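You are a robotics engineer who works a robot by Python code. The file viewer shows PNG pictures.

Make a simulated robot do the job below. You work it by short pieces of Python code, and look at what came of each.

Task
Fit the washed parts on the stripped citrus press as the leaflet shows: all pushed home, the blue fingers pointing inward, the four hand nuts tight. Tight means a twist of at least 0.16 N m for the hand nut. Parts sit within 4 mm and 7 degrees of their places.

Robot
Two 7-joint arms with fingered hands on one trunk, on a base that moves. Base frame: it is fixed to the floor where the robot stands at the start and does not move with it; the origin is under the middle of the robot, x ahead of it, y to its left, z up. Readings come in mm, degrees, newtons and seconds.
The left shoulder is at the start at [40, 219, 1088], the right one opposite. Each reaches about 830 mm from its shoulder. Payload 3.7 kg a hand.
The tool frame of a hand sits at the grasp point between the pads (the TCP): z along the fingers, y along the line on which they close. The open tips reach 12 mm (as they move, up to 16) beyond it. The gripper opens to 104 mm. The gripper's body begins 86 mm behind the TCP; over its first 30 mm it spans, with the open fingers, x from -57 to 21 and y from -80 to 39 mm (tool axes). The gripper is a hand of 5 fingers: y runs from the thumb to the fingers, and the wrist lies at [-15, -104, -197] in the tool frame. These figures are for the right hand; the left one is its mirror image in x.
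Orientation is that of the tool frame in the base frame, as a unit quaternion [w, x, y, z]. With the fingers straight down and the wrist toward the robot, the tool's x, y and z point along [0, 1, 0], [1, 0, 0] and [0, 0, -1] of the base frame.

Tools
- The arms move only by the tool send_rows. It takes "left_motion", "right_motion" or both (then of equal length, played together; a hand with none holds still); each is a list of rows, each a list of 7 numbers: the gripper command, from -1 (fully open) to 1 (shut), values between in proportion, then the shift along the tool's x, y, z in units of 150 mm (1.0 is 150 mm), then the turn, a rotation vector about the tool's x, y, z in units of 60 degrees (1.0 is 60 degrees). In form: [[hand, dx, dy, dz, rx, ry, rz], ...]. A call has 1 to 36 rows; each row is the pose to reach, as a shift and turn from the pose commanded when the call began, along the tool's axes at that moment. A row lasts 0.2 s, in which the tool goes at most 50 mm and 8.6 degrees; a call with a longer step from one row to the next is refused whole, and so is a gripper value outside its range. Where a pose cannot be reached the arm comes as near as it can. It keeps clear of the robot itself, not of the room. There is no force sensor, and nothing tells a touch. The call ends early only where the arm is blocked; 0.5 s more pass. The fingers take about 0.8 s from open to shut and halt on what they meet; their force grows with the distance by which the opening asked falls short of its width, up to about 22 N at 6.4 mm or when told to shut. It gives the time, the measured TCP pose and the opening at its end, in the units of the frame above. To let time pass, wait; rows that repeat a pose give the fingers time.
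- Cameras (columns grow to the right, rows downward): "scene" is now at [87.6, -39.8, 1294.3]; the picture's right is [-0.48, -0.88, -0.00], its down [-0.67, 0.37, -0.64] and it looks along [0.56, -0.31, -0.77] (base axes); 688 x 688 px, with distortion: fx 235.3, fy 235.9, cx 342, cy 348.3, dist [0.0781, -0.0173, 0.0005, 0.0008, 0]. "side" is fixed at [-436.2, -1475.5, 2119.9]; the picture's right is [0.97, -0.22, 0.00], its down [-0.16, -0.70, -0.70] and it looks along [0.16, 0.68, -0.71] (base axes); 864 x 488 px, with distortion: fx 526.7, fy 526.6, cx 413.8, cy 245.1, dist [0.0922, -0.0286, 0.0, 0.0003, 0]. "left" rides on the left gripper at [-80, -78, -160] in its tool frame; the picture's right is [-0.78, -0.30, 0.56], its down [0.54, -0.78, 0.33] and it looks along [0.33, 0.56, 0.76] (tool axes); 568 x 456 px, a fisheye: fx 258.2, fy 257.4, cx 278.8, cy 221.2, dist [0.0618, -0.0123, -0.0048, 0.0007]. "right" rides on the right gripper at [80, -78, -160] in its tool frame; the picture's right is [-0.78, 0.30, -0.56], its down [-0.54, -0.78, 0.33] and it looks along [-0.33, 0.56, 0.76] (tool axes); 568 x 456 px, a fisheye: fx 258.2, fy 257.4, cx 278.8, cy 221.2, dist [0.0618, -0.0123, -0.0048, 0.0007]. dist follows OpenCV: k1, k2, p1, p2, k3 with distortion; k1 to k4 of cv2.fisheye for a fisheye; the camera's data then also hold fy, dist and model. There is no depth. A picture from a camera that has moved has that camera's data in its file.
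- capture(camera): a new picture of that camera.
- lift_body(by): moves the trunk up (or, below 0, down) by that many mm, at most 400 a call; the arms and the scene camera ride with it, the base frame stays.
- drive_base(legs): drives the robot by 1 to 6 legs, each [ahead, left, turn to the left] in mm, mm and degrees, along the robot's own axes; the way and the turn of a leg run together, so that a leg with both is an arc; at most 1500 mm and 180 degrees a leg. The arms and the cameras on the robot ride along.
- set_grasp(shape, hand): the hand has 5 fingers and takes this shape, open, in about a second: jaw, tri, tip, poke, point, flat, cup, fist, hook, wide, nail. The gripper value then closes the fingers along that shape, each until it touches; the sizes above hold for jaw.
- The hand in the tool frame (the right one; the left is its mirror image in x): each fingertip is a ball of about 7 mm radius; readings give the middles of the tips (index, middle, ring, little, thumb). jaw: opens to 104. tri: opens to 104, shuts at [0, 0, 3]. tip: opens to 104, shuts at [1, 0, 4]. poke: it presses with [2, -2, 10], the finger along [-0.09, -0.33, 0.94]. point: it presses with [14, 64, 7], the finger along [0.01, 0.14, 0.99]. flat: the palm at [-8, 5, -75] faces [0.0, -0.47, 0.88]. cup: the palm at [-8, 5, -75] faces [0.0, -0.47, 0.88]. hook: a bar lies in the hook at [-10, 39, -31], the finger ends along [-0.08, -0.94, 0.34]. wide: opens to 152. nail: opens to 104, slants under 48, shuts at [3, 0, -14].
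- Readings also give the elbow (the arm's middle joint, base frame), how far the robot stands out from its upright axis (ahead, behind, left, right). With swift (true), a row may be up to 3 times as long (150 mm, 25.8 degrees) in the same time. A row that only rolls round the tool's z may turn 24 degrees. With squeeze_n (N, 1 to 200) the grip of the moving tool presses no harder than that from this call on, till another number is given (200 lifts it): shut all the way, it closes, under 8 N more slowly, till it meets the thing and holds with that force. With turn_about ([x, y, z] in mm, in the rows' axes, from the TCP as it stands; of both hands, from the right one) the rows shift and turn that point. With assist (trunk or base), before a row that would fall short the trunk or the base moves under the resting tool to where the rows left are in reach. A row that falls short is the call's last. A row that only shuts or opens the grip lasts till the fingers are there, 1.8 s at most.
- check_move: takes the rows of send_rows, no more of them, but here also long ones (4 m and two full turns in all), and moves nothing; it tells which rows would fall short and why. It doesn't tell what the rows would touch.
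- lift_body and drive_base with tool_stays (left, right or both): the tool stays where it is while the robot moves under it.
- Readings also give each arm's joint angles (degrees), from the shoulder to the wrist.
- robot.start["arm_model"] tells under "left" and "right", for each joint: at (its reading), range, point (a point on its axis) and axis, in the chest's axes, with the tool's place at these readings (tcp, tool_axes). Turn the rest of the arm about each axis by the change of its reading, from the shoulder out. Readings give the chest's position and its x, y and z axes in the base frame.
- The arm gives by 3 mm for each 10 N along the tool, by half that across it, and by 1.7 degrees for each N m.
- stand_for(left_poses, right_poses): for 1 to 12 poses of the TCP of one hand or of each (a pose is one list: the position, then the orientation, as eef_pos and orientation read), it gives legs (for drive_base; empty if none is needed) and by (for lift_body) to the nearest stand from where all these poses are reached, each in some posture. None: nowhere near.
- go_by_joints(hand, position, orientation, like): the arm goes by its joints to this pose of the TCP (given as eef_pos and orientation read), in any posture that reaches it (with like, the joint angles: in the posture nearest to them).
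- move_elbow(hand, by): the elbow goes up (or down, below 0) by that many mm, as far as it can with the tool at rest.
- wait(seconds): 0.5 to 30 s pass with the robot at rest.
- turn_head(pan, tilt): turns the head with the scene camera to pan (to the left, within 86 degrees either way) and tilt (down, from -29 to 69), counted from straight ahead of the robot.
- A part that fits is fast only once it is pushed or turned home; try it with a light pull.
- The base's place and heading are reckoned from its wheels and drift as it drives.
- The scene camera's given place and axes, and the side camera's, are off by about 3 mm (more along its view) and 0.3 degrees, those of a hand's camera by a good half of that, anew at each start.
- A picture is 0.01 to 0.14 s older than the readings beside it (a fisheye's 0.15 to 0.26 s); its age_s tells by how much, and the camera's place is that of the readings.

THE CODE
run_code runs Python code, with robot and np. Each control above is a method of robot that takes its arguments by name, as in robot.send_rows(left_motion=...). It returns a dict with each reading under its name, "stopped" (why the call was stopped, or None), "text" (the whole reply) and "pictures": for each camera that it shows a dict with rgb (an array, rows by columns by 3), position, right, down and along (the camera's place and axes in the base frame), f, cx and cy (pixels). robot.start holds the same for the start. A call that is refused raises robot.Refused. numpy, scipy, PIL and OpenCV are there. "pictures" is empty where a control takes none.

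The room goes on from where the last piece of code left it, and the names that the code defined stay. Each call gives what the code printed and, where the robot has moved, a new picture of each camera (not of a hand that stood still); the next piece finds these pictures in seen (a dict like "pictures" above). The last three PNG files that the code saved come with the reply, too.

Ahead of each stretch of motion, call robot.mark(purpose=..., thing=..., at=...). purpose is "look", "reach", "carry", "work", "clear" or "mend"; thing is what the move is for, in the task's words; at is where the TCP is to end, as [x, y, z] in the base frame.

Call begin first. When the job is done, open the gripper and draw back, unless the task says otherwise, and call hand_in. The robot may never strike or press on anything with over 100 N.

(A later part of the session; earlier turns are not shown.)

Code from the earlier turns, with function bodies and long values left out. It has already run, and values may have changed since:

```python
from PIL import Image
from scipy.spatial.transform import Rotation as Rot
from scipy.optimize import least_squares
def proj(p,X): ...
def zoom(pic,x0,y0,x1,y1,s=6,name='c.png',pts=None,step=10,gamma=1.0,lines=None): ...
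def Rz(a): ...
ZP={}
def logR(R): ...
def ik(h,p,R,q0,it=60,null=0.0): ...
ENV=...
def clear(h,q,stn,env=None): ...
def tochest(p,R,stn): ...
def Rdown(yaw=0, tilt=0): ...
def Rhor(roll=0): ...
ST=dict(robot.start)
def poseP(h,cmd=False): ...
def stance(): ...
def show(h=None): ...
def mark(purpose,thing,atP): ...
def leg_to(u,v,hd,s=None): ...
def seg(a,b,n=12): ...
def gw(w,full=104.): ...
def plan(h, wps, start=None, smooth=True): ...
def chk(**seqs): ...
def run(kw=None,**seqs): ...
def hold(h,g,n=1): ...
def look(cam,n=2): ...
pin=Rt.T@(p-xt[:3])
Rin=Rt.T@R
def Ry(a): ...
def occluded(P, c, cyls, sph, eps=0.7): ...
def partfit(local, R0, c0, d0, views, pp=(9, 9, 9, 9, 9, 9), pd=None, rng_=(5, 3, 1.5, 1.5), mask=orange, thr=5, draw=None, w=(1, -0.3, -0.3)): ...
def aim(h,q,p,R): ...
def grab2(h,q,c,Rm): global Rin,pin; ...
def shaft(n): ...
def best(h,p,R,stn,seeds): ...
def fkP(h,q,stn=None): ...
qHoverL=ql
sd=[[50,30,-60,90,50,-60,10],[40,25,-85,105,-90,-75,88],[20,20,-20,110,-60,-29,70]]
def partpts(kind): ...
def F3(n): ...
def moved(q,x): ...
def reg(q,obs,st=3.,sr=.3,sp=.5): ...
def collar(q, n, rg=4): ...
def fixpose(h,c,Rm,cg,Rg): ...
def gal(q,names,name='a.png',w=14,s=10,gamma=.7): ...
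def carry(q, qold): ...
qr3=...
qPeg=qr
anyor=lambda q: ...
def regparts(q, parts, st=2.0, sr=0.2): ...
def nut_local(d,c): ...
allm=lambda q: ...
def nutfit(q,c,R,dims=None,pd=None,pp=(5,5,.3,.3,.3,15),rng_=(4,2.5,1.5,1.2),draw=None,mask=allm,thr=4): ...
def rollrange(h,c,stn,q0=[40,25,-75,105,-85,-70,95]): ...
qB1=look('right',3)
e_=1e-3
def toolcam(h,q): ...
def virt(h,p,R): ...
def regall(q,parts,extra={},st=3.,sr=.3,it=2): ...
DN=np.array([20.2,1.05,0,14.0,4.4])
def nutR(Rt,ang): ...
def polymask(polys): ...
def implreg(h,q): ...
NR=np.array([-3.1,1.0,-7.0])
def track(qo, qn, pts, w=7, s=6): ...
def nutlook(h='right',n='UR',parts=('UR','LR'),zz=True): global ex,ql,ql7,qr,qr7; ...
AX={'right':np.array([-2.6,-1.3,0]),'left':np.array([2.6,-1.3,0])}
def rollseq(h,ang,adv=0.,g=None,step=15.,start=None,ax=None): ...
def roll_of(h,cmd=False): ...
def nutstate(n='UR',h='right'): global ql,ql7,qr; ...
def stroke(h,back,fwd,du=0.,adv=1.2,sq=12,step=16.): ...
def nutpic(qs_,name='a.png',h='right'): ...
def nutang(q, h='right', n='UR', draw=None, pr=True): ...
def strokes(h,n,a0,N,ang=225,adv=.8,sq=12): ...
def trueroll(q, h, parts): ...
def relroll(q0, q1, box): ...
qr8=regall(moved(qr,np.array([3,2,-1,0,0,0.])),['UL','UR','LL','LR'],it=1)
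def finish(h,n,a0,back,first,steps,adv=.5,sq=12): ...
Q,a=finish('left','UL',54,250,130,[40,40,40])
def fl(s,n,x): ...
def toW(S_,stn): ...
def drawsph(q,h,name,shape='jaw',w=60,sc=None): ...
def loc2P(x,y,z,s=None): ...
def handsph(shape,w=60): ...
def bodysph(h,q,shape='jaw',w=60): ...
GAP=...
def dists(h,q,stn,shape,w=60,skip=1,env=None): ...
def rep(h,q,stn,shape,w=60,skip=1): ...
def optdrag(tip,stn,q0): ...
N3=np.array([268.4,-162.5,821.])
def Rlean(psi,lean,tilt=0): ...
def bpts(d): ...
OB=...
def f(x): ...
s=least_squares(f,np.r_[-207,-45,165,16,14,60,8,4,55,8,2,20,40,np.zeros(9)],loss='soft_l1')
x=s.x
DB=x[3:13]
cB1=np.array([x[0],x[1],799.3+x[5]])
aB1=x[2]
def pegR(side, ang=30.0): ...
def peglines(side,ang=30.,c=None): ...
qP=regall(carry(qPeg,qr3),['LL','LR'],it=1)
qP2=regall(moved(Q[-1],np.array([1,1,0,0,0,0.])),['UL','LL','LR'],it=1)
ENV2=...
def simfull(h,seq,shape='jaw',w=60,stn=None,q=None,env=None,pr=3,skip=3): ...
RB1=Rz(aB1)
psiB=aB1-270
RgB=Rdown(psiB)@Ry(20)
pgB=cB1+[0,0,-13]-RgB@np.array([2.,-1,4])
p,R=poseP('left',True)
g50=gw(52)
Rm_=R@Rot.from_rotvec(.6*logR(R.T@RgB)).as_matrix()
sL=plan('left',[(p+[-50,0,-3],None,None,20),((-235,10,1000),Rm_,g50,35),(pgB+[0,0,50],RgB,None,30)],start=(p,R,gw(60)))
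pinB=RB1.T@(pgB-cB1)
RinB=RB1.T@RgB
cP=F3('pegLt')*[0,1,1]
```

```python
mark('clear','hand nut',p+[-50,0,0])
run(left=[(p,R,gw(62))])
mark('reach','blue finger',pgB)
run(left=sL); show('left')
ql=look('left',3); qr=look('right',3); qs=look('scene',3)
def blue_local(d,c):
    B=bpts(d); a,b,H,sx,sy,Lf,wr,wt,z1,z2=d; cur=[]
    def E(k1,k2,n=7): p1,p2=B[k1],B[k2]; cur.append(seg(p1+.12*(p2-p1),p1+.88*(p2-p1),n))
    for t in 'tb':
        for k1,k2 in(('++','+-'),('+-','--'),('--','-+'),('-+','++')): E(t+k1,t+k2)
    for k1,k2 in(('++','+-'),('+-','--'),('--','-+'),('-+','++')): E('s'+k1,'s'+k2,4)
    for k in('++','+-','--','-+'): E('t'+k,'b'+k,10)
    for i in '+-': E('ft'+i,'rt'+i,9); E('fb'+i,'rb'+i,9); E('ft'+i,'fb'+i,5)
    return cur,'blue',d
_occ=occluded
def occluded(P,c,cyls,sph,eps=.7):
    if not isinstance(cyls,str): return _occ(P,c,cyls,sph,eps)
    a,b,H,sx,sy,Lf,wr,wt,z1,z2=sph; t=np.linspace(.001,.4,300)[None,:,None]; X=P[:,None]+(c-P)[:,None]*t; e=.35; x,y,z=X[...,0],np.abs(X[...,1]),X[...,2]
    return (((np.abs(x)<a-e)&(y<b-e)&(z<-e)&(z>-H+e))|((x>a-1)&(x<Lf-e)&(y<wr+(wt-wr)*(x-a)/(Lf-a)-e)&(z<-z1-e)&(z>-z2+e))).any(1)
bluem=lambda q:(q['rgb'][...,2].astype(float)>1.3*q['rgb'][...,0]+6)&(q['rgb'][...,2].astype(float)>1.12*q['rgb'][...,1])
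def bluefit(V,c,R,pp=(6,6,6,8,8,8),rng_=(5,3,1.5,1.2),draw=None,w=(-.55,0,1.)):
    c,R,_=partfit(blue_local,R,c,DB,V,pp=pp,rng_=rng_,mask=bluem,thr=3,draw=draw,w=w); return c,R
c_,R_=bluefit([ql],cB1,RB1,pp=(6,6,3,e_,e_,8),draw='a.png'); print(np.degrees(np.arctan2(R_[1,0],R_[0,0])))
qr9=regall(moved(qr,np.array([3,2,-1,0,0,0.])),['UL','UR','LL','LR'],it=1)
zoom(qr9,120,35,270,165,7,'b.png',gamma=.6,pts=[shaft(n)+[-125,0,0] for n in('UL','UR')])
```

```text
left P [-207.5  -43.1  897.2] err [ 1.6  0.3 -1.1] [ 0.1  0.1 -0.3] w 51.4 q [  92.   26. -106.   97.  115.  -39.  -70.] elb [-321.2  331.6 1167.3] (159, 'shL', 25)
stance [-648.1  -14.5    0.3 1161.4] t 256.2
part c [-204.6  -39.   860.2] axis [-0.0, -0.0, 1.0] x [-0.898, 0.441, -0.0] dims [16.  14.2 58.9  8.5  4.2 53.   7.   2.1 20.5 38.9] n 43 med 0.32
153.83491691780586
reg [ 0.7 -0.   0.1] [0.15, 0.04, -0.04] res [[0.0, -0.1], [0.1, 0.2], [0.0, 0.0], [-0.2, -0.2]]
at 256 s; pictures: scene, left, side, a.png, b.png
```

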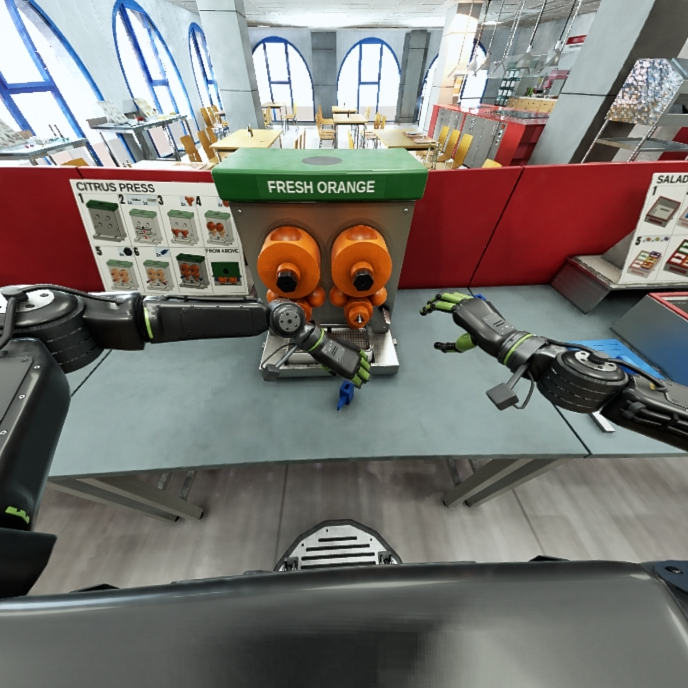

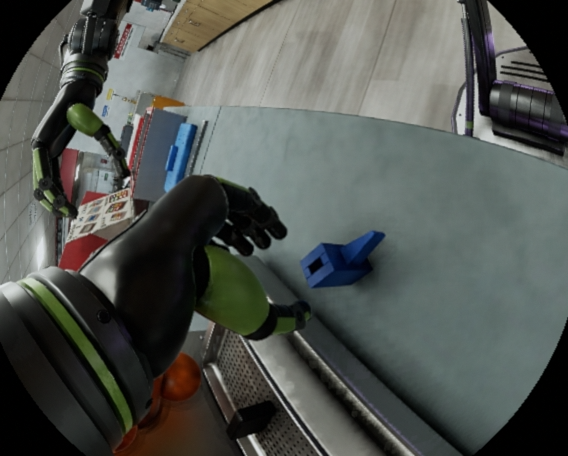

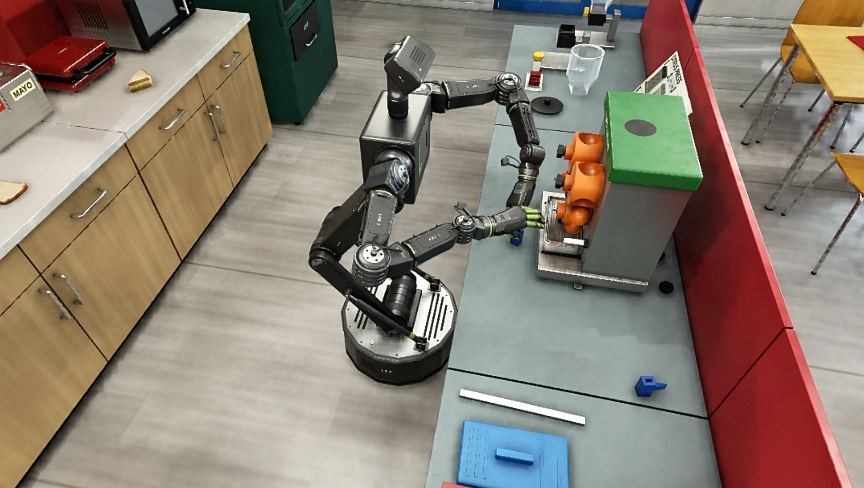

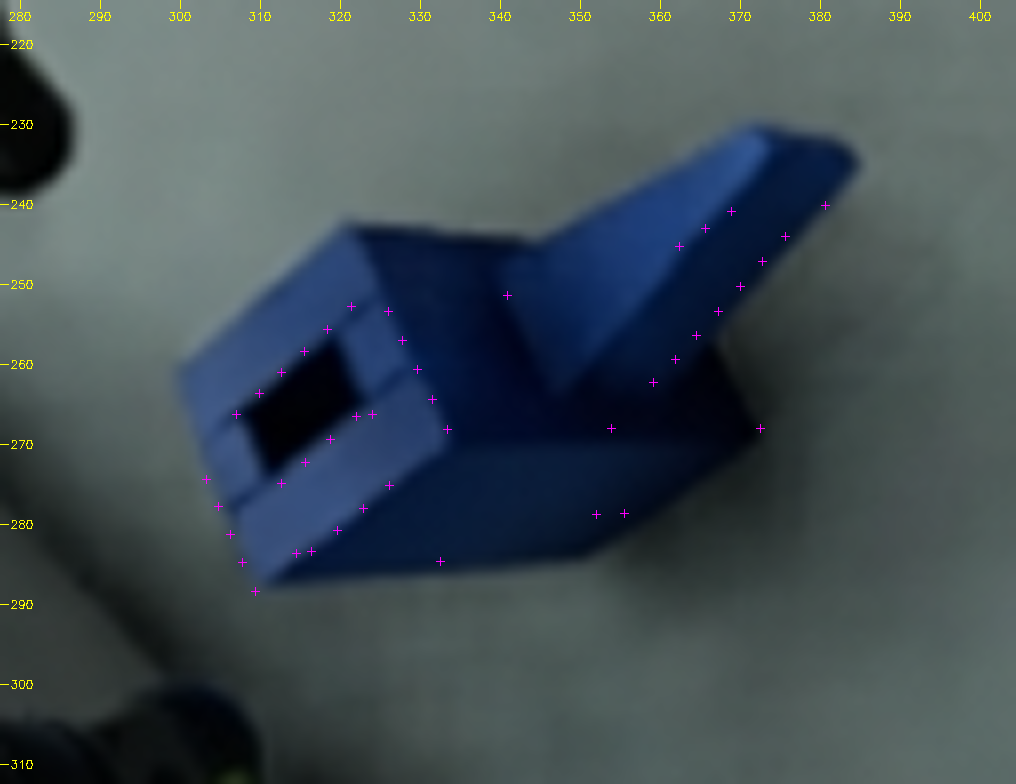

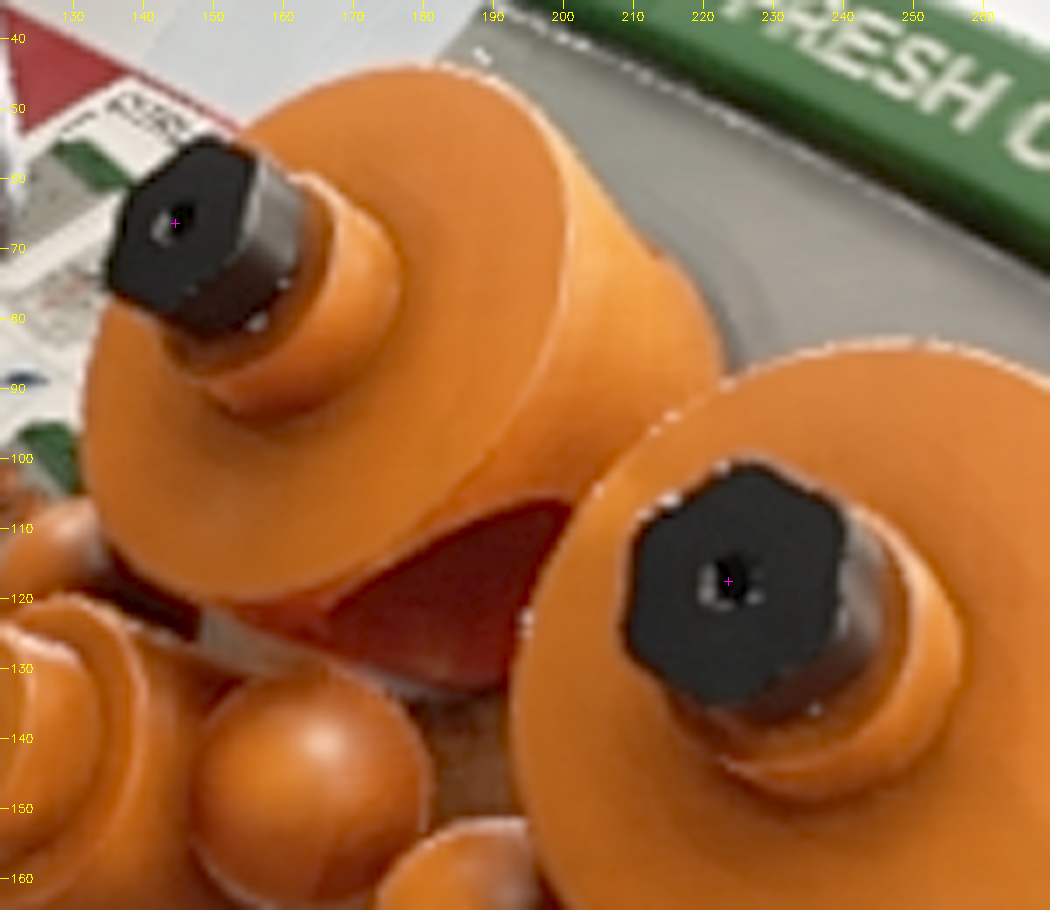

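```python
WB=(.6,.6,0)
c_,R_=bluefit([ql],cB1,RB1,pp=(6,6,3,e_,e_,8),draw='a.png',w=WB,rng_=(6,4,2,1.5,1.2)); print(np.degrees(np.arctan2(R_[1,0],R_[0,0])))
def bluepts(V,c,R,pp=(6,6,6,8,8,8)):
    B=bpts(DB)
    def f(x):
        Rm=R@Rot.from_rotvec(np.radians(x[3:])).as_matrix()
        return np.concatenate([((proj(q,np.array([B[k] for k in o])@Rm.T+c+x[:3])-np.array(list(o.values())))/.4).ravel() for q,o in V]+[x/np.array(pp)])
    s=least_squares(f,np.zeros(6),x_scale=np.minimum(pp,1)); Rm=R@Rot.from_rotvec(np.radians(s.x[3:])).as_matrix(); print('blue',c+s.x[:3],'x',np.round(Rm[:,0],3).tolist(),'z',np.round(Rm[:,2],3).tolist(),'res',round(np.abs(s.fun[:-6]).mean()*.4,2)); return c+s.x[:3],Rm
cb,Rb=bluepts([(ql,{'t++':(320.7,242),'t-+':(299.3,261),'t--':(310,287.7),'t+-':(334,270),'b+-':(372.5,268.8),'b--':(350.5,284),'ft+':(371.5,229.8),'fb-':(385,235),'s++':(319,256.5),'s-+':(307.5,266),'s--':(311,274),'s+-':(323,264.5)})],cB1,RB1,pp=(6,6,3,e_,e_,8))
```

```text
part c [-207.5  -50.5  856.5] axis [0.0, -0.0, 1.0] x [-0.87, 0.493, 0.0] dims [16.  14.2 58.9  8.5  4.2 53.   7.   2.1 20.5 38.9] n 110 med 0.32
150.4625911071965
blue [-207.6  -50.7  856.1] x [-0.875, 0.484, 0.0] z [0.0, 0.0, 1.0] res 0.38
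at 256 s; pictures: a.png
```

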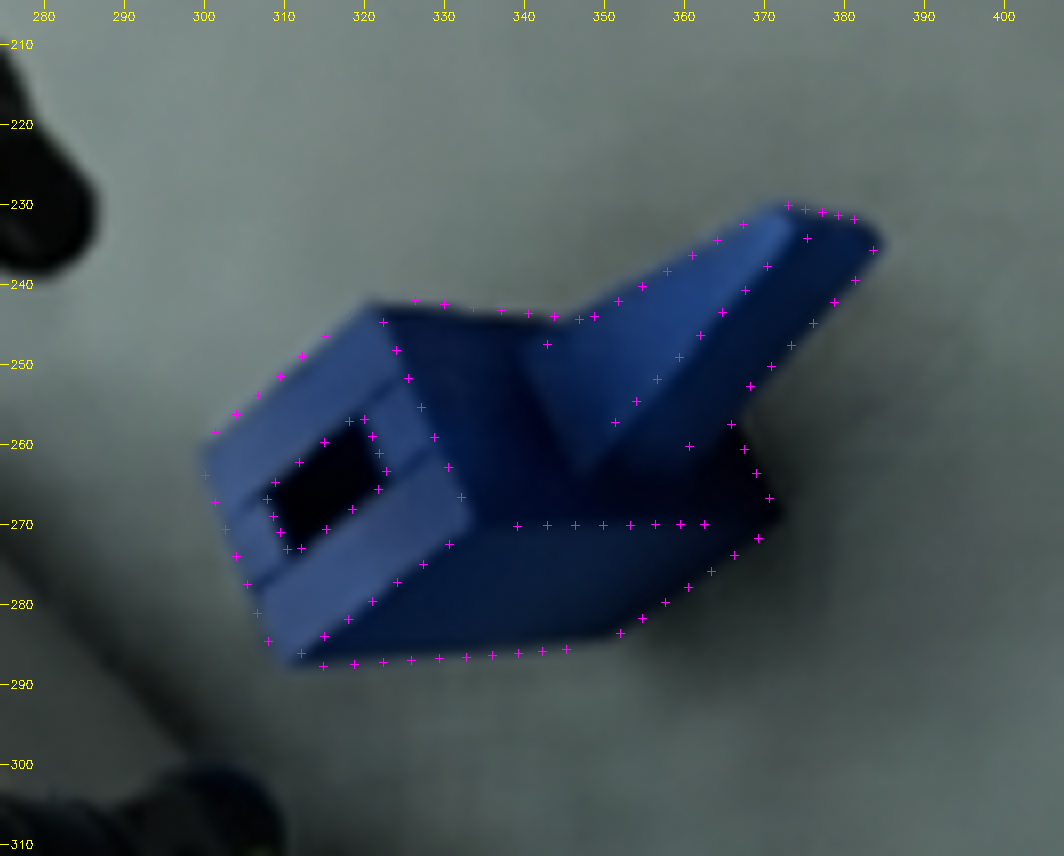

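```python
cb=np.array([-207.6,-49.4,857.5]); RB1=Rz(150.8); RgB=Rdown(150.8-270)@Ry(20)
pL,RL=aim('left',ql,cb+[0,0,-13]-RgB@np.array([2.,0,4]),RgB)
run(left=plan('left',[(pL+[0,0,18],RL,None,17),(pL,RL,None,9)])); show('left')
run({'squeeze_n':18},left=hold('left',1.0)); print(ST['left_width'],ST['left_fingertips'])
mark('carry','blue finger',F3('pegLt'))
run(left=plan('left',[(pL+[-8,0,30],None,None,12)])); show('left'); print(ST['left_fingertips'])
ql=look('left',3); c_,R_=bluefit([ql],cb+[-8,0,30],RB1,draw='a.png',w=WB,rng_=(6,4,2,1.5,1.2)); grab2('left',ql,c_,R_); HL=(pin,Rin)
```

```text
left P [-212.4  -45.1  850.3] err [-0.8  3.6  0.6] [0.2 0.1 0.1] w 51.4 q [  87.   25. -108.   95.  113.  -35.  -72.] elb [-317.8  326.5 1135.9] (159, 'shL', 27)
stance [-647.2  -13.6    0.3 1161.3] t 257.4
21.9 [[-6.3, 18.2, 4.5], [11.8, 17.9, 3.9], [27.6, 12.0, 0.6], [42.4, 14.0, -12.8], [-0.1, -19.6, 2.9]]
left P [-218.5  -46.5  879.8] err [1.1 2.1 0.1] [0.2 0.1 0.1] w 21.5 q [  91.   26. -108.   99.  113.  -36.  -69.] elb [-318.   334.8 1160.3] (159, 'shL', 35)
stance [-647.8  -13.3    0.3 1164.2] t 260.4
[[-6.3, 18.2, 4.5], [11.8, 17.9, 3.9], [27.6, 12.0, 0.6], [42.4, 14.0, -12.8], [-0.1, -19.6, 2.9]]
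part c [-215.2  -49.9  889.9] axis [0.006, -0.025, 1.0] x [-0.882, 0.472, 0.017] dims [16.  14.2 58.9  8.5  4.2 53.   7.   2.1 20.5 38.9] n 90 med 0.27
part in tool [ 7.9  1.6 -9.4] axis [0.358, 0.016, -0.934]
at 260 s; pictures: scene, left, side, a.png
```

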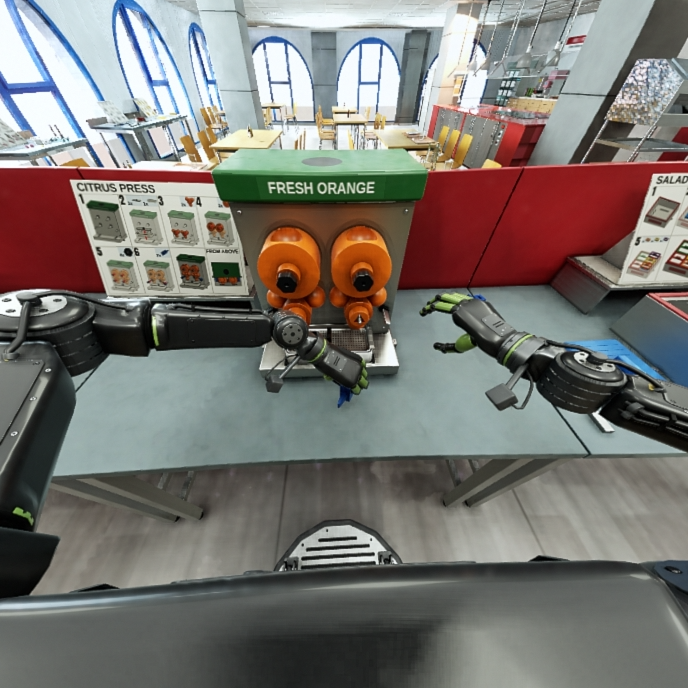

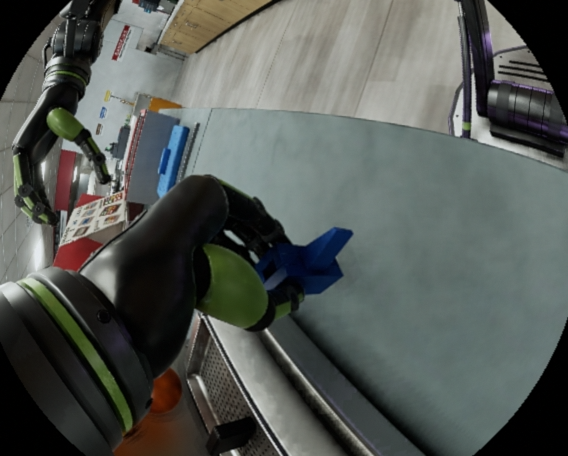

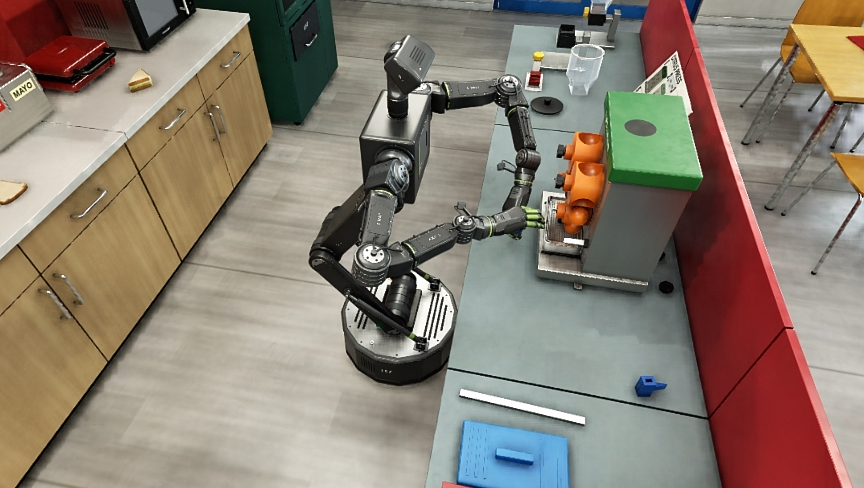

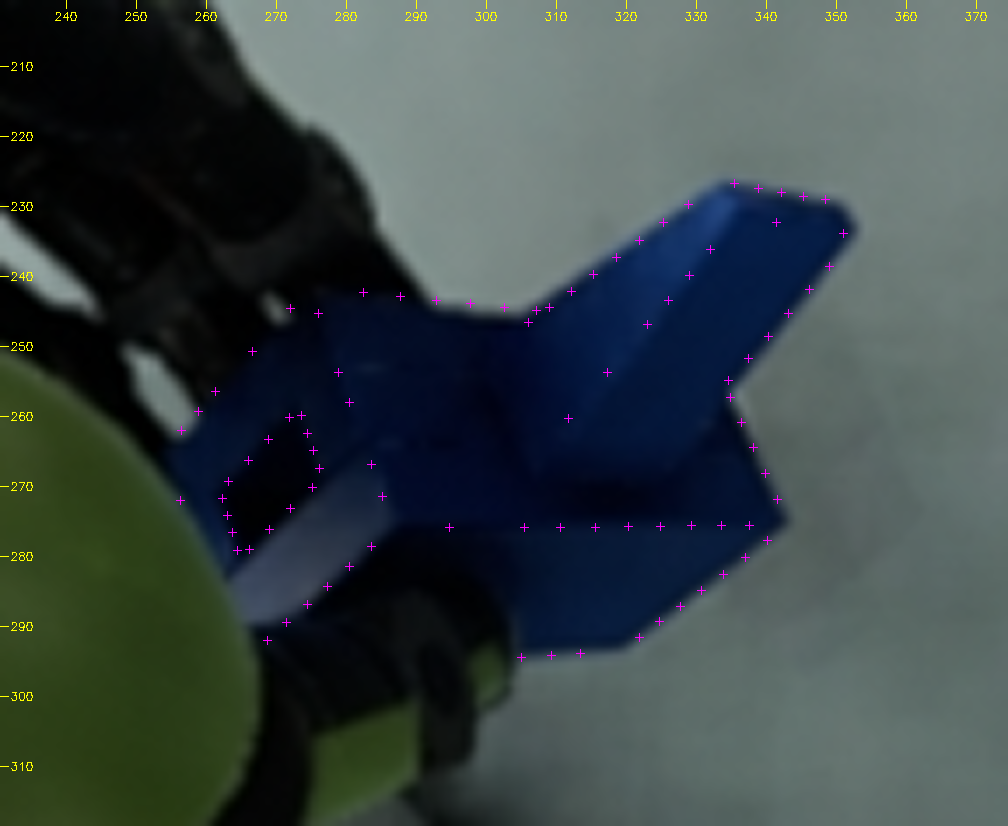

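```python
def rollrange2(h,n,stn,q0=[40,25,-75,105,-85,-70,95]):
    c=shaft(n)+[-121,0,0]; env={k:v for k,v in ENV2.items() if k in('counter','plate','tub')}; q00,e=ik(h,*tochest(c,Rhor(-30 if h=='right' else 30),stn),q0,60,.1); out=[]
    for d in(-1,1):
        q=q00; last=None
        for ro in range(0,240,10):
            r_=d*ro+(-30 if h=='right' else 30)
            q,e=ik(h,*tochest(c,Rhor(r_),stn),q,14,.1); rg=ZP[h][4]; cl=clear(h,q,stn)[0]; mg=np.minimum(q-rg[:,0],rg[:,1]-q).min(); D=min(x.min() for x in dists(h,q,stn,'jaw',60,3,env).values())
            if e>1 or mg<5 or cl<30 or D<8: break
            last=(r_,np.round(q).astype(int).tolist(),cl,round(D))
        out.append(last)
    return out
for n,stns in(('LL',([-650,-12,0],[-650,60,0],[-650,140,0],[-680,-60,20],[-700,-100,30])),('LR',([-650,-12,0],[-660,-100,10],[-680,-200,20]))):
    for s in stns: print(n,s,rollrange2('right',n,np.array(s+[1163.])))
```

```text
LL [-650, -12, 0] [(-220, [95, -18, -113, 80, 48, -104, -101], 83, 41), (10, [34, -4, -72, 76, -96, -79, 109], 31, 42)]
LL [-650, 60, 0] [(-240, [100, -14, -124, 90, 52, -109, -106], 87, 42), (30, [28, 1, -65, 84, -95, -83, 123], 36, 48)]
LL [-650, 140, 0] [(-240, [103, -2, -127, 104, 48, -108, -102], 107, 42), (60, [21, 2, -53, 95, -88, -84, 140], 33, 68)]
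LL [-680, -60, 20] [(-220, [94, -2, -113, 82, 50, -109, -97], 109, 41), (30, [32, -3, -55, 72, -97, -91, 121], 33, 48)]
LL [-700, -100, 30] [(-200, [86, 13, -98, 88, 37, -108, -89], 134, 44), (40, [34, -4, -46, 67, -97, -96, 129], 36, 56)]
LR [-650, -12, 0] [(-240, [103, -1, -127, 105, 47, -109, -102], 108, 42), (60, [21, 2, -52, 96, -88, -84, 140], 35, 68)]
LR [-660, -100, 10] [(-230, [101, -1, -122, 99, 53, -109, -96], 109, 41), (40, [24, 4, -55, 89, -95, -87, 127], 41, 53)]
LR [-680, -200, 20] [(-220, [95, 0, -114, 86, 50, -109, -96], 113, 41), (30, [30, 0, -55, 76, -97, -90, 120], 38, 48)]
at 260 s; pictures: none, as the robot has not moved
```

```python
STT=np.array([-415,-230,30,1163.]); s0=stance()
def xf(p,R,sa,sb):
    Q_=Rz(sb[2]-sa[2]); return Q_@(np.array(p,float)-[sa[0],sa[1],sa[3]])+[sb[0],sb[1],sb[3]],Q_@R
R3g=Rlean(96,-11); p3g=N3-[0,0,9]-R3g@np.array([-2.6,-1.3,4])
pT,RT=np.array([170,-390,930.]),Rlean(80,-11); pW,RW=xf(pT,RT,STT,s0); print(pW)
sR=plan('right',[(pW,RW,gw(52),25)]); qR=simfull('right',sR,pr=4)
pl0,Rl0=poseP('left',True); RWl=Rdown(-30,45)@Ry(10)
sL=plan('left',[((-245,90,950),Rl0@Rot.from_rotvec(.4*logR(Rl0.T@RWl)).as_matrix(),None,30),((-227,328,1000),RWl,None,30)]); qL=simfull('left',sL,w=25,pr=3)
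lg=leg_to(*STT[:3]); print(lg)
GAP2={**ENV2,**{k:GAP[k] for k in('wall','lid','blue2')},'leaf':ENV['leaf']}
def along(lg,s0,t):
    phi=np.radians(lg[2]*t); k=np.sinc(phi/2/np.pi); d=Rz(s0[2]+lg[2]*t/2)@np.array([lg[0]*t*k,lg[1]*t*k,0]); return np.array([s0[0]+d[0],s0[1]+d[1],s0[2]+lg[2]*t,s0[3]])
for t in(.25,.5,.75,1):
    s=along(lg,s0,t); print(np.round(s),'leg',round(np.hypot(s[0]+335,s[1]+523)),[min((round(v.min()),k) for k,v in dists(h,q,s,'jaw',50,3,GAP2).items()) for h,q in(('left',qL),('right',qR))])
s2=plan('right',[(p3g+[0,-70,40],R3g,None,30),(p3g+[0,0,25],None,None,20),(p3g,None,None,10)],start=(pT,RT,0)); simfull('right',s2,w=52,stn=STT,q=qR,env=GAP2,pr=2)
```

```text
[-218.7 -441.9  931.2]
   0 [-193, -247, 1029] [27, 91, -40, 134, 1, -15, 81] 0.0 chest 169 [('rot', 107, 50), ('drums', 112, 50)]
   4 [-204, -333, 986] [-5, 114, -20, 121, 34, 8, 52] 0.0 chest 189 [('rot', 169, 37), ('counter', 174, 32)]
   8 [-216, -420, 942] [-21, 129, -21, 106, 24, 24, 60] 0.0 chest 174 [('counter', 144, 48), ('plate', 211, 36)]
   10 [-219, -442, 931] [-25, 130, -20, 103, 17, 26, 64] 0.0 chest 173 [('counter', 130, 48), ('plate', 222, 37)]
   0 [-224, -26, 891] [90, 33, -106, 105, 106, -32, -61] 0.0 chest 169 [('UL', 55, 13), ('LL', 63, 13)]
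   3 [-237, 44, 927] [85, 54, -100, 122, 90, -25, -43] 0.0 chest 163 [('LL', 79, 49), ('tub', 99, 48)]
   6 [-243, 116, 956] [77, 73, -93, 131, 81, -17, -31] 0.0 chest 146 [('LL', 77, 49), ('UL', 104, 47)]
   9 [-237, 196, 972] [69, 89, -89, 132, 91, -3, -37] 0.0 chest 160 [('LL', 118, 51), ('rot', 127, 48)]
   12 [-231, 275, 989] [74, 100, -98, 131, 84, 9, -21] 0.0 chest 183 [('rot', 168, 50), ('counter', 175, 32)]
   15 [-227, 328, 1000] [69, 105, -95, 129, 93, 16, -22] 0.0 chest 202 [('counter', 184, 32), ('rot', 202, 50)]
[169.84420563087969, -273.11705065832854, 29.669255918811785]
[-601.  -78.    8. 1164.] leg 518 [(175, 'counter'), (130, 'counter')]
[-545. -137.   15. 1164.] leg 440 [(174, 'rot'), (130, 'counter')]
[-483. -188.   23. 1164.] leg 367 [(164, 'rot'), (125, 'blue2')]
[-415. -230.   30. 1164.] leg 304 [(153, 'rot'), (99, 'wall')]
   0 [184, -367, 919] [-32, 129, -13, 99, 15, 26, 66] 0.0 chest 174 [('wall', 87, 45), ('body', 117, 37)]
   2 [211, -322, 898] [-46, 131, 2, 90, 11, 28, 69] 0.0 chest 173 [('wall', 62, 49), ('body', 72, 37)]
   4 [238, -277, 877] [-60, 135, 13, 78, 10, 32, 70] 0.0 chest 170 [('body', 35, 37), ('wall', 38, 49)]
   6 [262, -233, 857] [-65, 143, 17, 66, 16, 38, 67] 69.0 chest 161 [('wall', -1, 49), ('body', 39, 24)]
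   8 [265, -197, 848] [-65, 146, 17, 63, 21, 38, 67] 111.0 chest 156 [('wall', -18, 49), ('body', 47, 21)]
   10 [265, -166, 839] [-65, 146, 21, 61, 18, 36, 70] 151.6 chest 156 [('wall', -22, 45), ('body', 55, 21)]
   12 [265, -162, 824] [-65, 146, 21, 61, 20, 35, 68] 179.3 chest 156 [('wall', -25, 46), ('body', 60, 21)]
   14 [265, -162, 815] [-65, 146, 20, 61, 22, 34, 66] 191.6 chest 156 [('wall', -25, 22), ('body', 62, 21)]
at 260 s; pictures: none, as the robot has not moved
```

```python
import inspect, types
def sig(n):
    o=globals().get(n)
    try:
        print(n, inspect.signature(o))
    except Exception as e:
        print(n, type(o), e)
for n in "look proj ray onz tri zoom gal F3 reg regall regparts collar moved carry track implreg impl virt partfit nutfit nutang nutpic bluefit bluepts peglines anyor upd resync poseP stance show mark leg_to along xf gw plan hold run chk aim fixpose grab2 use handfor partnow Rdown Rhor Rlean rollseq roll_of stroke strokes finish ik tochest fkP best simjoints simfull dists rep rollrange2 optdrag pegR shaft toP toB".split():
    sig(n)
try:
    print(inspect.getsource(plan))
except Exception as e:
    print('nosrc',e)
show()
```

```text
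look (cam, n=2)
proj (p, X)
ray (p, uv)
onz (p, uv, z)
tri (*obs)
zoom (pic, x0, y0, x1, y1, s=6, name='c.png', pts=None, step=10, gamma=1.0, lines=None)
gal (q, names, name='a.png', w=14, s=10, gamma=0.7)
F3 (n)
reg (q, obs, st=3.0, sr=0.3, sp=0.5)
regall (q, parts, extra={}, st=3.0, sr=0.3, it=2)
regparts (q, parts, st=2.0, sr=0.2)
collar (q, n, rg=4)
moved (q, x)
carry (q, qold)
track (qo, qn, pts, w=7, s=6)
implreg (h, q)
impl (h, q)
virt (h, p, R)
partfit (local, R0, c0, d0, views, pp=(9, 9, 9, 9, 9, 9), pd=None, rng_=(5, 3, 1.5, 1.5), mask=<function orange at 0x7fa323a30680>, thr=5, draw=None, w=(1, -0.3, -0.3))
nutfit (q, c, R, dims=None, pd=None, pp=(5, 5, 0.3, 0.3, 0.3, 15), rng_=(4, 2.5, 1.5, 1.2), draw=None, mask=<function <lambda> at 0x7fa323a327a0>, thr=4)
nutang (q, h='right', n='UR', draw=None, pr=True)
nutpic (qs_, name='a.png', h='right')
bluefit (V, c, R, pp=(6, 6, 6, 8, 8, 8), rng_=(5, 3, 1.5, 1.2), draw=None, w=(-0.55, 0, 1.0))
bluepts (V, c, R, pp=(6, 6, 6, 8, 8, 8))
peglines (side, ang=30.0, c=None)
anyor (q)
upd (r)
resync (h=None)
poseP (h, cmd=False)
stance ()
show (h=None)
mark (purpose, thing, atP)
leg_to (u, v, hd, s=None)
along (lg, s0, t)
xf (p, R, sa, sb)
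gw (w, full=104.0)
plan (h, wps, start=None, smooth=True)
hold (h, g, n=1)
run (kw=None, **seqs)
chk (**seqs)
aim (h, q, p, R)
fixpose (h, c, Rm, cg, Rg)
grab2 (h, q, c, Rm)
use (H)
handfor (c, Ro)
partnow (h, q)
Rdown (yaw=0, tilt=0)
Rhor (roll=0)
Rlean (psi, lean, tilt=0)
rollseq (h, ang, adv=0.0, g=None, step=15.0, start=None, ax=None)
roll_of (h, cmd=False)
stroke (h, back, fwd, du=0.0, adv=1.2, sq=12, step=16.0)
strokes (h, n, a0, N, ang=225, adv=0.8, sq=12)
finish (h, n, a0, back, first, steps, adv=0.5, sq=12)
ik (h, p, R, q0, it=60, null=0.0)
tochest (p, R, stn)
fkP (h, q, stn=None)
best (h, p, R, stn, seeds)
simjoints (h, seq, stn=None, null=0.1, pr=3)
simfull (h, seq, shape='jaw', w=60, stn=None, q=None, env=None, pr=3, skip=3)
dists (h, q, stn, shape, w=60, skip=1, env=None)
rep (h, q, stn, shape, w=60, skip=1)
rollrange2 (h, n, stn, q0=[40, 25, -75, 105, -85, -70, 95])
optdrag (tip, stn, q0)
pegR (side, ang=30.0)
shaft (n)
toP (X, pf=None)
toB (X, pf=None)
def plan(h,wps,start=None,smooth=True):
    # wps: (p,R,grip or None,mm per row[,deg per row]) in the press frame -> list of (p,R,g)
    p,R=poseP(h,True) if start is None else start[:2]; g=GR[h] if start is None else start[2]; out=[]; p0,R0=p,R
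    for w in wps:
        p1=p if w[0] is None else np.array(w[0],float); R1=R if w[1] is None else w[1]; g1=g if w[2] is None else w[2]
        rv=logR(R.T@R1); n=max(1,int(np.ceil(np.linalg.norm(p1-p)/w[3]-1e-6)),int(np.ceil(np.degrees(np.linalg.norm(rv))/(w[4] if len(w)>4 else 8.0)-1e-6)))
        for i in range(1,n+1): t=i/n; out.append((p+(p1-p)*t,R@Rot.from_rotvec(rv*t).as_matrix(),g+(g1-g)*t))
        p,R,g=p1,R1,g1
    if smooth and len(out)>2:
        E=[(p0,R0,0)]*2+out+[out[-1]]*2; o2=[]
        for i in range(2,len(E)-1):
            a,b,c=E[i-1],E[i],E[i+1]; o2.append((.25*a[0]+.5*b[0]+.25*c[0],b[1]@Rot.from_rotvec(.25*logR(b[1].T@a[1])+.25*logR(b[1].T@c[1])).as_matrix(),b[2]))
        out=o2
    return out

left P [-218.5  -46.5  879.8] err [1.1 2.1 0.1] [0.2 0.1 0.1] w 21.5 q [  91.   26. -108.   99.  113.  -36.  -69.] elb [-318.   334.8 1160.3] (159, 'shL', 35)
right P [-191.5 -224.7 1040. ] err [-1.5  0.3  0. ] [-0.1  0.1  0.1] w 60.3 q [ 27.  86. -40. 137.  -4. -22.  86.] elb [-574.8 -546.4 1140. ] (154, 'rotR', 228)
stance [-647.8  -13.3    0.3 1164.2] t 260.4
at 260 s; pictures: none, as the robot has not moved
```

```python
print('ENV2',ENV2); print('GAP',GAP); print('GAP2',GAP2)
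print('STT',STT,'p3g',p3g,'N3',N3,'NR',NR,'AX',AX,'DN',DN)
print(ZP['right'][4])
qs=look('scene'); Image.fromarray(qs['rgb']).save('a.png')
qd=look('side'); Image.fromarray(qd['rgb']).save('b.png')
```

```text
ENV2 {'counter': ((-360, -2000, 760), (322, 2000, 799.3)), 'body': ((3, -190, 849), (201, 190, 1225)), 'plate': ((-131, -199, 790), (201, 199, 848)), 'tub': ((-118, -128, 848), (3, 128, 897)), 'drums': ((-82, -144, 1046), (3, 144, 1178)), 'rot': ((-82, -152, 919), (3, 152, 1054)), 'UL': (array([-126. ,   55.3, 1088.9]), array([ -80. ,  101.3, 1134.9])), 'UR': (array([-126. , -101.3, 1088.9]), array([ -80. ,  -55.3, 1134.9])), 'LL': (array([-126. ,   55.3,  976.4]), array([ -80. ,  101.3, 1022.4])), 'LR': (array([-126. , -101.3,  976.4]), array([ -80. ,  -55.3, 1022.4]))}
GAP {'counter': ((-360, -2000, 760), (322, 2000, 799.3)), 'wall': ((322, -2000, 700), (355, 2000, 1203)), 'body': ((3, -190, 849), (201, 190, 1225)), 'lid': ((-9, -198, 1223), (206, 198, 1269)), 'plate': ((-131, -199, 790), (201, 199, 848)), 'front': ((-126, -175, 915), (3, 175, 1178)), 'blue2': ((150, -567, 790), (222, -530, 860))}
GAP2 {'counter': ((-360, -2000, 760), (322, 2000, 799.3)), 'body': ((3, -190, 849), (201, 190, 1225)), 'plate': ((-131, -199, 790), (201, 199, 848)), 'tub': ((-118, -128, 848), (3, 128, 897)), 'drums': ((-82, -144, 1046), (3, 144, 1178)), 'rot': ((-82, -152, 919), (3, 152, 1054)), 'UL': (array([-126. ,   55.3, 1088.9]), array([ -80. ,  101.3, 1134.9])), 'UR': (array([-126. , -101.3, 1088.9]), array([ -80. ,  -55.3, 1134.9])), 'LL': (array([-126. ,   55.3,  976.4]), array([ -80. ,  101.3, 1022.4])), 'LR': (array([-126. , -101.3,  976.4]), array([ -80. ,  -55.3, 1022.4])), 'wall': ((322, -2000, 700), (355, 2000, 1203)), 'lid': ((-9, -198, 1223), (206, 198, 1269)), 'blue2':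 ((150, -567, 790), (222, -530, 860)), 'leaf': ((130, 225, 809), (316, 700, 1200))}
STT [-415. -230.   30. 1163.] p3g [ 265.  -161.6  815.4] N3 [ 268.4 -162.5  821. ] NR [-3.1  1.  -7. ] AX {'right': array([-2.6, -1.3,  0. ]), 'left': array([ 2.6, -1.3,  0. ])} DN [20.2  1.1  0.  14.   4.4]
[[ -66.  170.]
 [ -23.  147.]
 [-147.  147.]
 [   2.  144.]
 [-164.  164.]
 [-115.  115.]
 [-172.  172.]]
at 260 s; pictures: a.png, b.png
```

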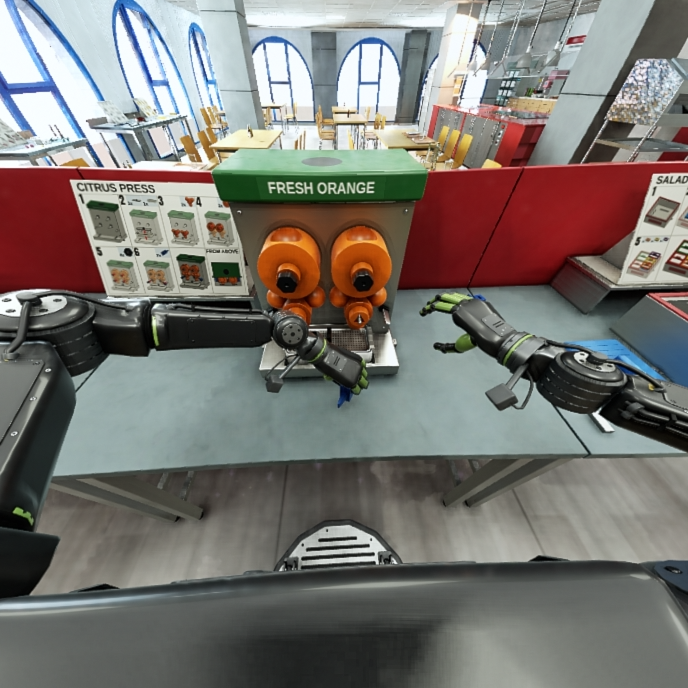

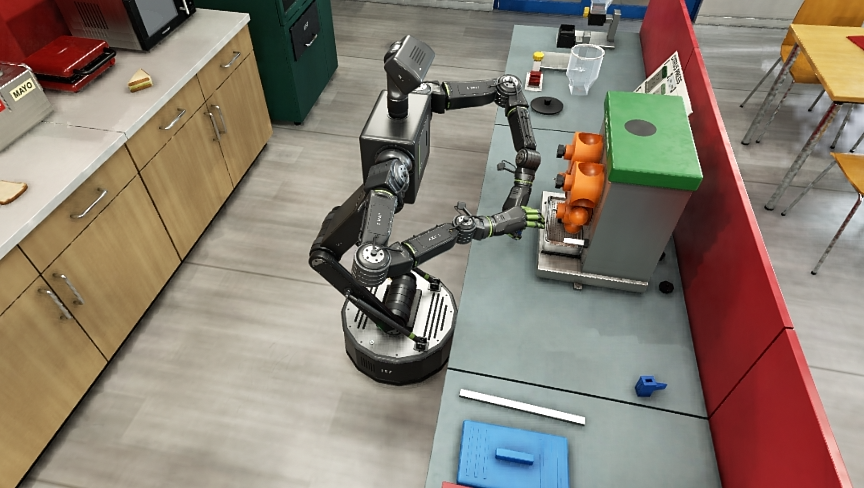

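```python
s0=stance()
pT,RT=xf([170,-390,930],Rlean(80,-11),STT,s0); print(pT)
for name,wps in {
 'A':[((-235,-290,975),Rdown(22,5),None,35),(pT,RT,gw(52),35)],
 'B':[((-225,-300,960),Rdown(15,0),None,35),(pT,RT,gw(52),35)],
 }.items():
    sR=plan('right',wps); print(name,len(sR))
    qe=simfull('right',sR,env=GAP2,pr=2)
    s2=plan('right',[(p3g+[-10,-60,70],Rlean(96,-11),None,30),(p3g+[0,0,50],R3g,None,20),(p3g,R3g,None,12)],start=(np.array([170,-390,930.]),Rlean(80,-11),0))
    print(' then'); simfull('right',s2,w=52,stn=STT,q=qe,env=GAP2,pr=3)
```

```text
[-218.7 -441.9  931.2]
A 12
   0 [-198, -236, 1029] [32, 88, -43, 137, 15, -22, 71] 0.0 chest 158 [('rot', 103, 50), ('drums', 108, 50)]
   2 [-212, -258, 1007] [37, 89, -42, 136, 48, -32, 44] 0.0 chest 167 [('rot', 121, 37), ('drums', 126, 37)]
   4 [-228, -279, 986] [40, 86, -41, 133, 65, -48, 32] 0.0 chest 180 [('rot', 137, 37), ('drums', 145, 37)]
   6 [-232, -320, 966] [40, 88, -41, 126, 77, -50, 14] 0.0 chest 206 [('plate', 161, 50), ('counter', 164, 48)]
   8 [-225, -381, 949] [38, 92, -44, 115, 95, -44, -20] 0.0 chest 204 [('counter', 147, 48), ('plate', 187, 50)]
   10 [-219, -434, 933] [37, 92, -45, 104, 108, -47, -48] 0.0 chest 204 [('counter', 132, 48), ('plate', 218, 37)]
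   11 [-219, -442, 931] [37, 92, -45, 103, 110, -48, -51] 0.0 chest 205 [('counter', 130, 48), ('plate', 222, 37)]
 then
   0 [182, -366, 924] [38, 85, -43, 99, 105, -52, -50] 0.0 chest 207 [('wall', 88, 45), ('body', 115, 37)]
   3 [219, -294, 905] [47, 65, -43, 87, 94, -63, -53] 0.0 chest 207 [('body', 45, 37), ('wall', 56, 49)]
   6 [253, -224, 886] [56, 50, -46, 70, 90, -68, -62] 0.0 chest 191 [('body', 16, 24), ('wall', 26, 49)]
   9 [262, -177, 870] [59, 41, -48, 62, 87, -67, -63] 0.0 chest 177 [('wall', 16, 49), ('body', 20, 21)]
   12 [265, -162, 845] [58, 38, -49, 57, 86, -65, -66] 0.0 chest 169 [('wall', 14, 49), ('body', 23, 21)]
   15 [265, -162, 818] [56, 36, -48, 54, 86, -63, -69] 0.0 chest 165 [('wall', 14, 49), ('counter', 16, 48)]
   16 [265, -162, 815] [56, 36, -48, 54, 86, -63, -69] 0.0 chest 164 [('wall', 14, 49), ('counter', 14, 48)]
B 12
   0 [-196, -238, 1027] [33, 88, -43, 137, 17, -24, 69] 0.0 chest 160 [('rot', 102, 50), ('drums', 107, 50)]
   2 [-208, -262, 1000] [39, 86, -43, 135, 48, -38, 46] 0.0 chest 174 [('rot', 120, 37), ('drums', 125, 37)]
   4 [-219, -288, 973] [44, 81, -43, 131, 62, -57, 36] 0.0 chest 198 [('rot', 138, 37), ('plate', 147, 50)]
   6 [-224, -328, 954] [44, 83, -44, 124, 72, -57, 20] 0.0 chest 207 [('counter', 149, 48), ('plate', 154, 50)]
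   8 [-221, -385, 943] [40, 90, -46, 115, 90, -47, -14] 0.0 chest 205 [('counter', 140, 48), ('plate', 186, 36)]
   10 [-219, -435, 933] [39, 92, -47, 104, 108, -47, -47] 0.0 chest 205 [('counter', 131, 48), ('plate', 217, 37)]
   11 [-219, -442, 931] [39, 92, -47, 103, 110, -48, -51] 0.0 chest 205 [('counter', 130, 48), ('plate', 222, 37)]
 then
   0 [182, -366, 924] [40, 85, -45, 99, 105, -52, -50] 0.0 chest 207 [('wall', 88, 45), ('body', 115, 37)]
   3 [219, -294, 905] [48, 66, -45, 87, 95, -63, -53] 0.0 chest 206 [('body', 45, 37), ('wall', 56, 49)]
   6 [253, -224, 886] [56, 50, -47, 70, 91, -68, -62] 0.0 chest 192 [('body', 16, 24), ('wall', 26, 49)]
   9 [262, -177, 870] [60, 42, -49, 62, 88, -67, -63] 0.0 chest 178 [('wall', 16, 49), ('body', 20, 21)]
   12 [265, -162, 845] [59, 38, -50, 57, 87, -64, -66] 0.0 chest 170 [('wall', 14, 49), ('body', 23, 21)]
   15 [265, -162, 818] [57, 36, -49, 54, 86, -62, -69] 0.0 chest 165 [('wall', 14, 49), ('counter', 16, 48)]
   16 [265, -162, 815] [56, 36, -49, 54, 86, -62, -69] 0.0 chest 165 [('wall', 14, 49), ('counter', 14, 48)]
at 260 s; pictures: none, as the robot has not moved
```

```python
sR=plan('right',[((-235,-290,975),Rdown(22,5),None,35),(pT,RT,gw(52),35)])
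RLt=Rdown(-30,45)@Ry(10)
sL=plan('left',[((-245,30,930),Rdown(-105,10)@Ry(18),None,40),((-227,328,1000),RLt,None,40)])
print(len(sL),len(sR)); qLe=simfull('left',sL,w=22,env=GAP2,pr=2)
n=len(sL)
sR2=plan('right',[((-235,-290,975),Rdown(22,5),None,35,7),(pT,RT,gw(52),35,7)])
print(len(sR2))
chk(left=sL,right=sR2+[sR2[-1]]*(len(sL)-len(sR2))) if len(sL)>=len(sR2) else chk(left=sL+[sL[-1]]*(len(sR2)-len(sL)),right=sR2)
qRe=simfull('right',sR2,env=GAP2,pr=20)
lg=leg_to(*STT[:3]); print(lg)
for t in np.linspace(0,1,6):
    s=along(lg,s0,t)
    o=[]
    for h,q,w in(('left',qLe,22),('right',qRe,52)):
        D=dists(h,q,s,'jaw',w,1,GAP2); k=min(D,key=lambda k:D[k].min()); o.append((k,round(D[k].min()),np.round(fkP(h,q,s)[0]).tolist()))
    print(np.round(s),o,'leg',round(np.hypot(s[0]+335,s[1]+523)))
```

```text
14 12
   0 [-228, -22, 896] [89, 33, -105, 105, 110, -35, -63] 0.0 chest 169 [('UL', 50, 13), ('LL', 63, 13)]
   2 [-242, 31, 928] [85, 49, -97, 115, 107, -35, -56] 0.0 chest 184 [('LL', 89, 19), ('UL', 97, 16)]
   4 [-241, 90, 944] [79, 64, -92, 123, 104, -28, -52] 0.0 chest 171 [('LL', 73, 49), ('UL', 104, 19)]
   6 [-238, 149, 958] [71, 78, -86, 127, 107, -18, -54] 0.0 chest 169 [('LL', 84, 49), ('UL', 104, 47)]
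   8 [-234, 209, 972] [61, 90, -81, 129, 137, -7, -80] 0.0 chest 176 [('LL', 126, 51), ('rot', 130, 48)]
   10 [-231, 268, 986] [111, 102, -129, 130, 154, -4, -94] 0.0 chest 187 [('rot', 165, 50), ('LL', 171, 50)]
   12 [-227, 321, 998] [115, 110, -131, 129, 138, -1, -73] 0.0 chest 200 [('counter', 183, 32), ('rot', 198, 50)]
   13 [-227, 328, 1000] [115, 111, -131, 129, 131, 0, -66] 0.0 chest 202 [('counter', 185, 32), ('rot', 203, 50)]
12
check: every row is in reach
left fingertips at the last pose, as now bent (base frame): [[341.0, 53.0, 1009.0], [354.0, 65.0, 1011.0], [361.0, 80.0, 1011.0], [366.0, 95.0, 1023.0], [329.0, 78.0, 984.0]]
right fingertips at the last pose, as now bent (base frame): [[50.0, -613.0, 927.0], [57.0, -628.0, 930.0], [64.0, -641.0, 937.0], [72.0, -651.0, 952.0], [-15.0, -650.0, 929.0]]
   0 [-198, -236, 1029] [32, 88, -43, 137, 15, -22, 71] 0.0 chest 158 [('rot', 103, 50), ('drums', 108, 50)]
   11 [-219, -442, 931] [37, 92, -45, 103, 110, -48, -51] 0.0 chest 205 [('counter', 130, 48), ('plate', 222, 37)]
[169.84420563087969, -273.11705065832854, 29.669255918811785]
[-648.  -13.    0. 1164.] [('counter', 185, [-227.0, 328.0, 1000.0]), ('counter', 119, [-219.0, -442.0, 931.0])] leg 598
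[-611.  -66.    6. 1164.] [('counter', 185, [-227.0, 317.0, 1000.0]), ('counter', 119, [-140.0, -448.0, 931.0])] leg 534
[-568. -114.   12. 1164.] [('counter', 185, [-227.0, 306.0, 1000.0]), ('counter', 119, [-60.0, -445.0, 931.0])] leg 471
[-521. -158.   18. 1164.] [('rot', 178, [-225.0, 295.0, 1000.0]), ('counter', 119, [18.0, -435.0, 931.0])] leg 410
[-470. -197.   24. 1164.] [('rot', 169, [-222.0, 285.0, 1000.0]), ('blue2', 116, [95.0, -416.0, 931.0])] leg 353
[-415. -230.   30. 1164.] [('rot', 160, [-218.0, 275.0, 1000.0]), ('wall', 99, [170.0, -390.0, 931.0])] leg 304
at 260 s; pictures: scene, side
```

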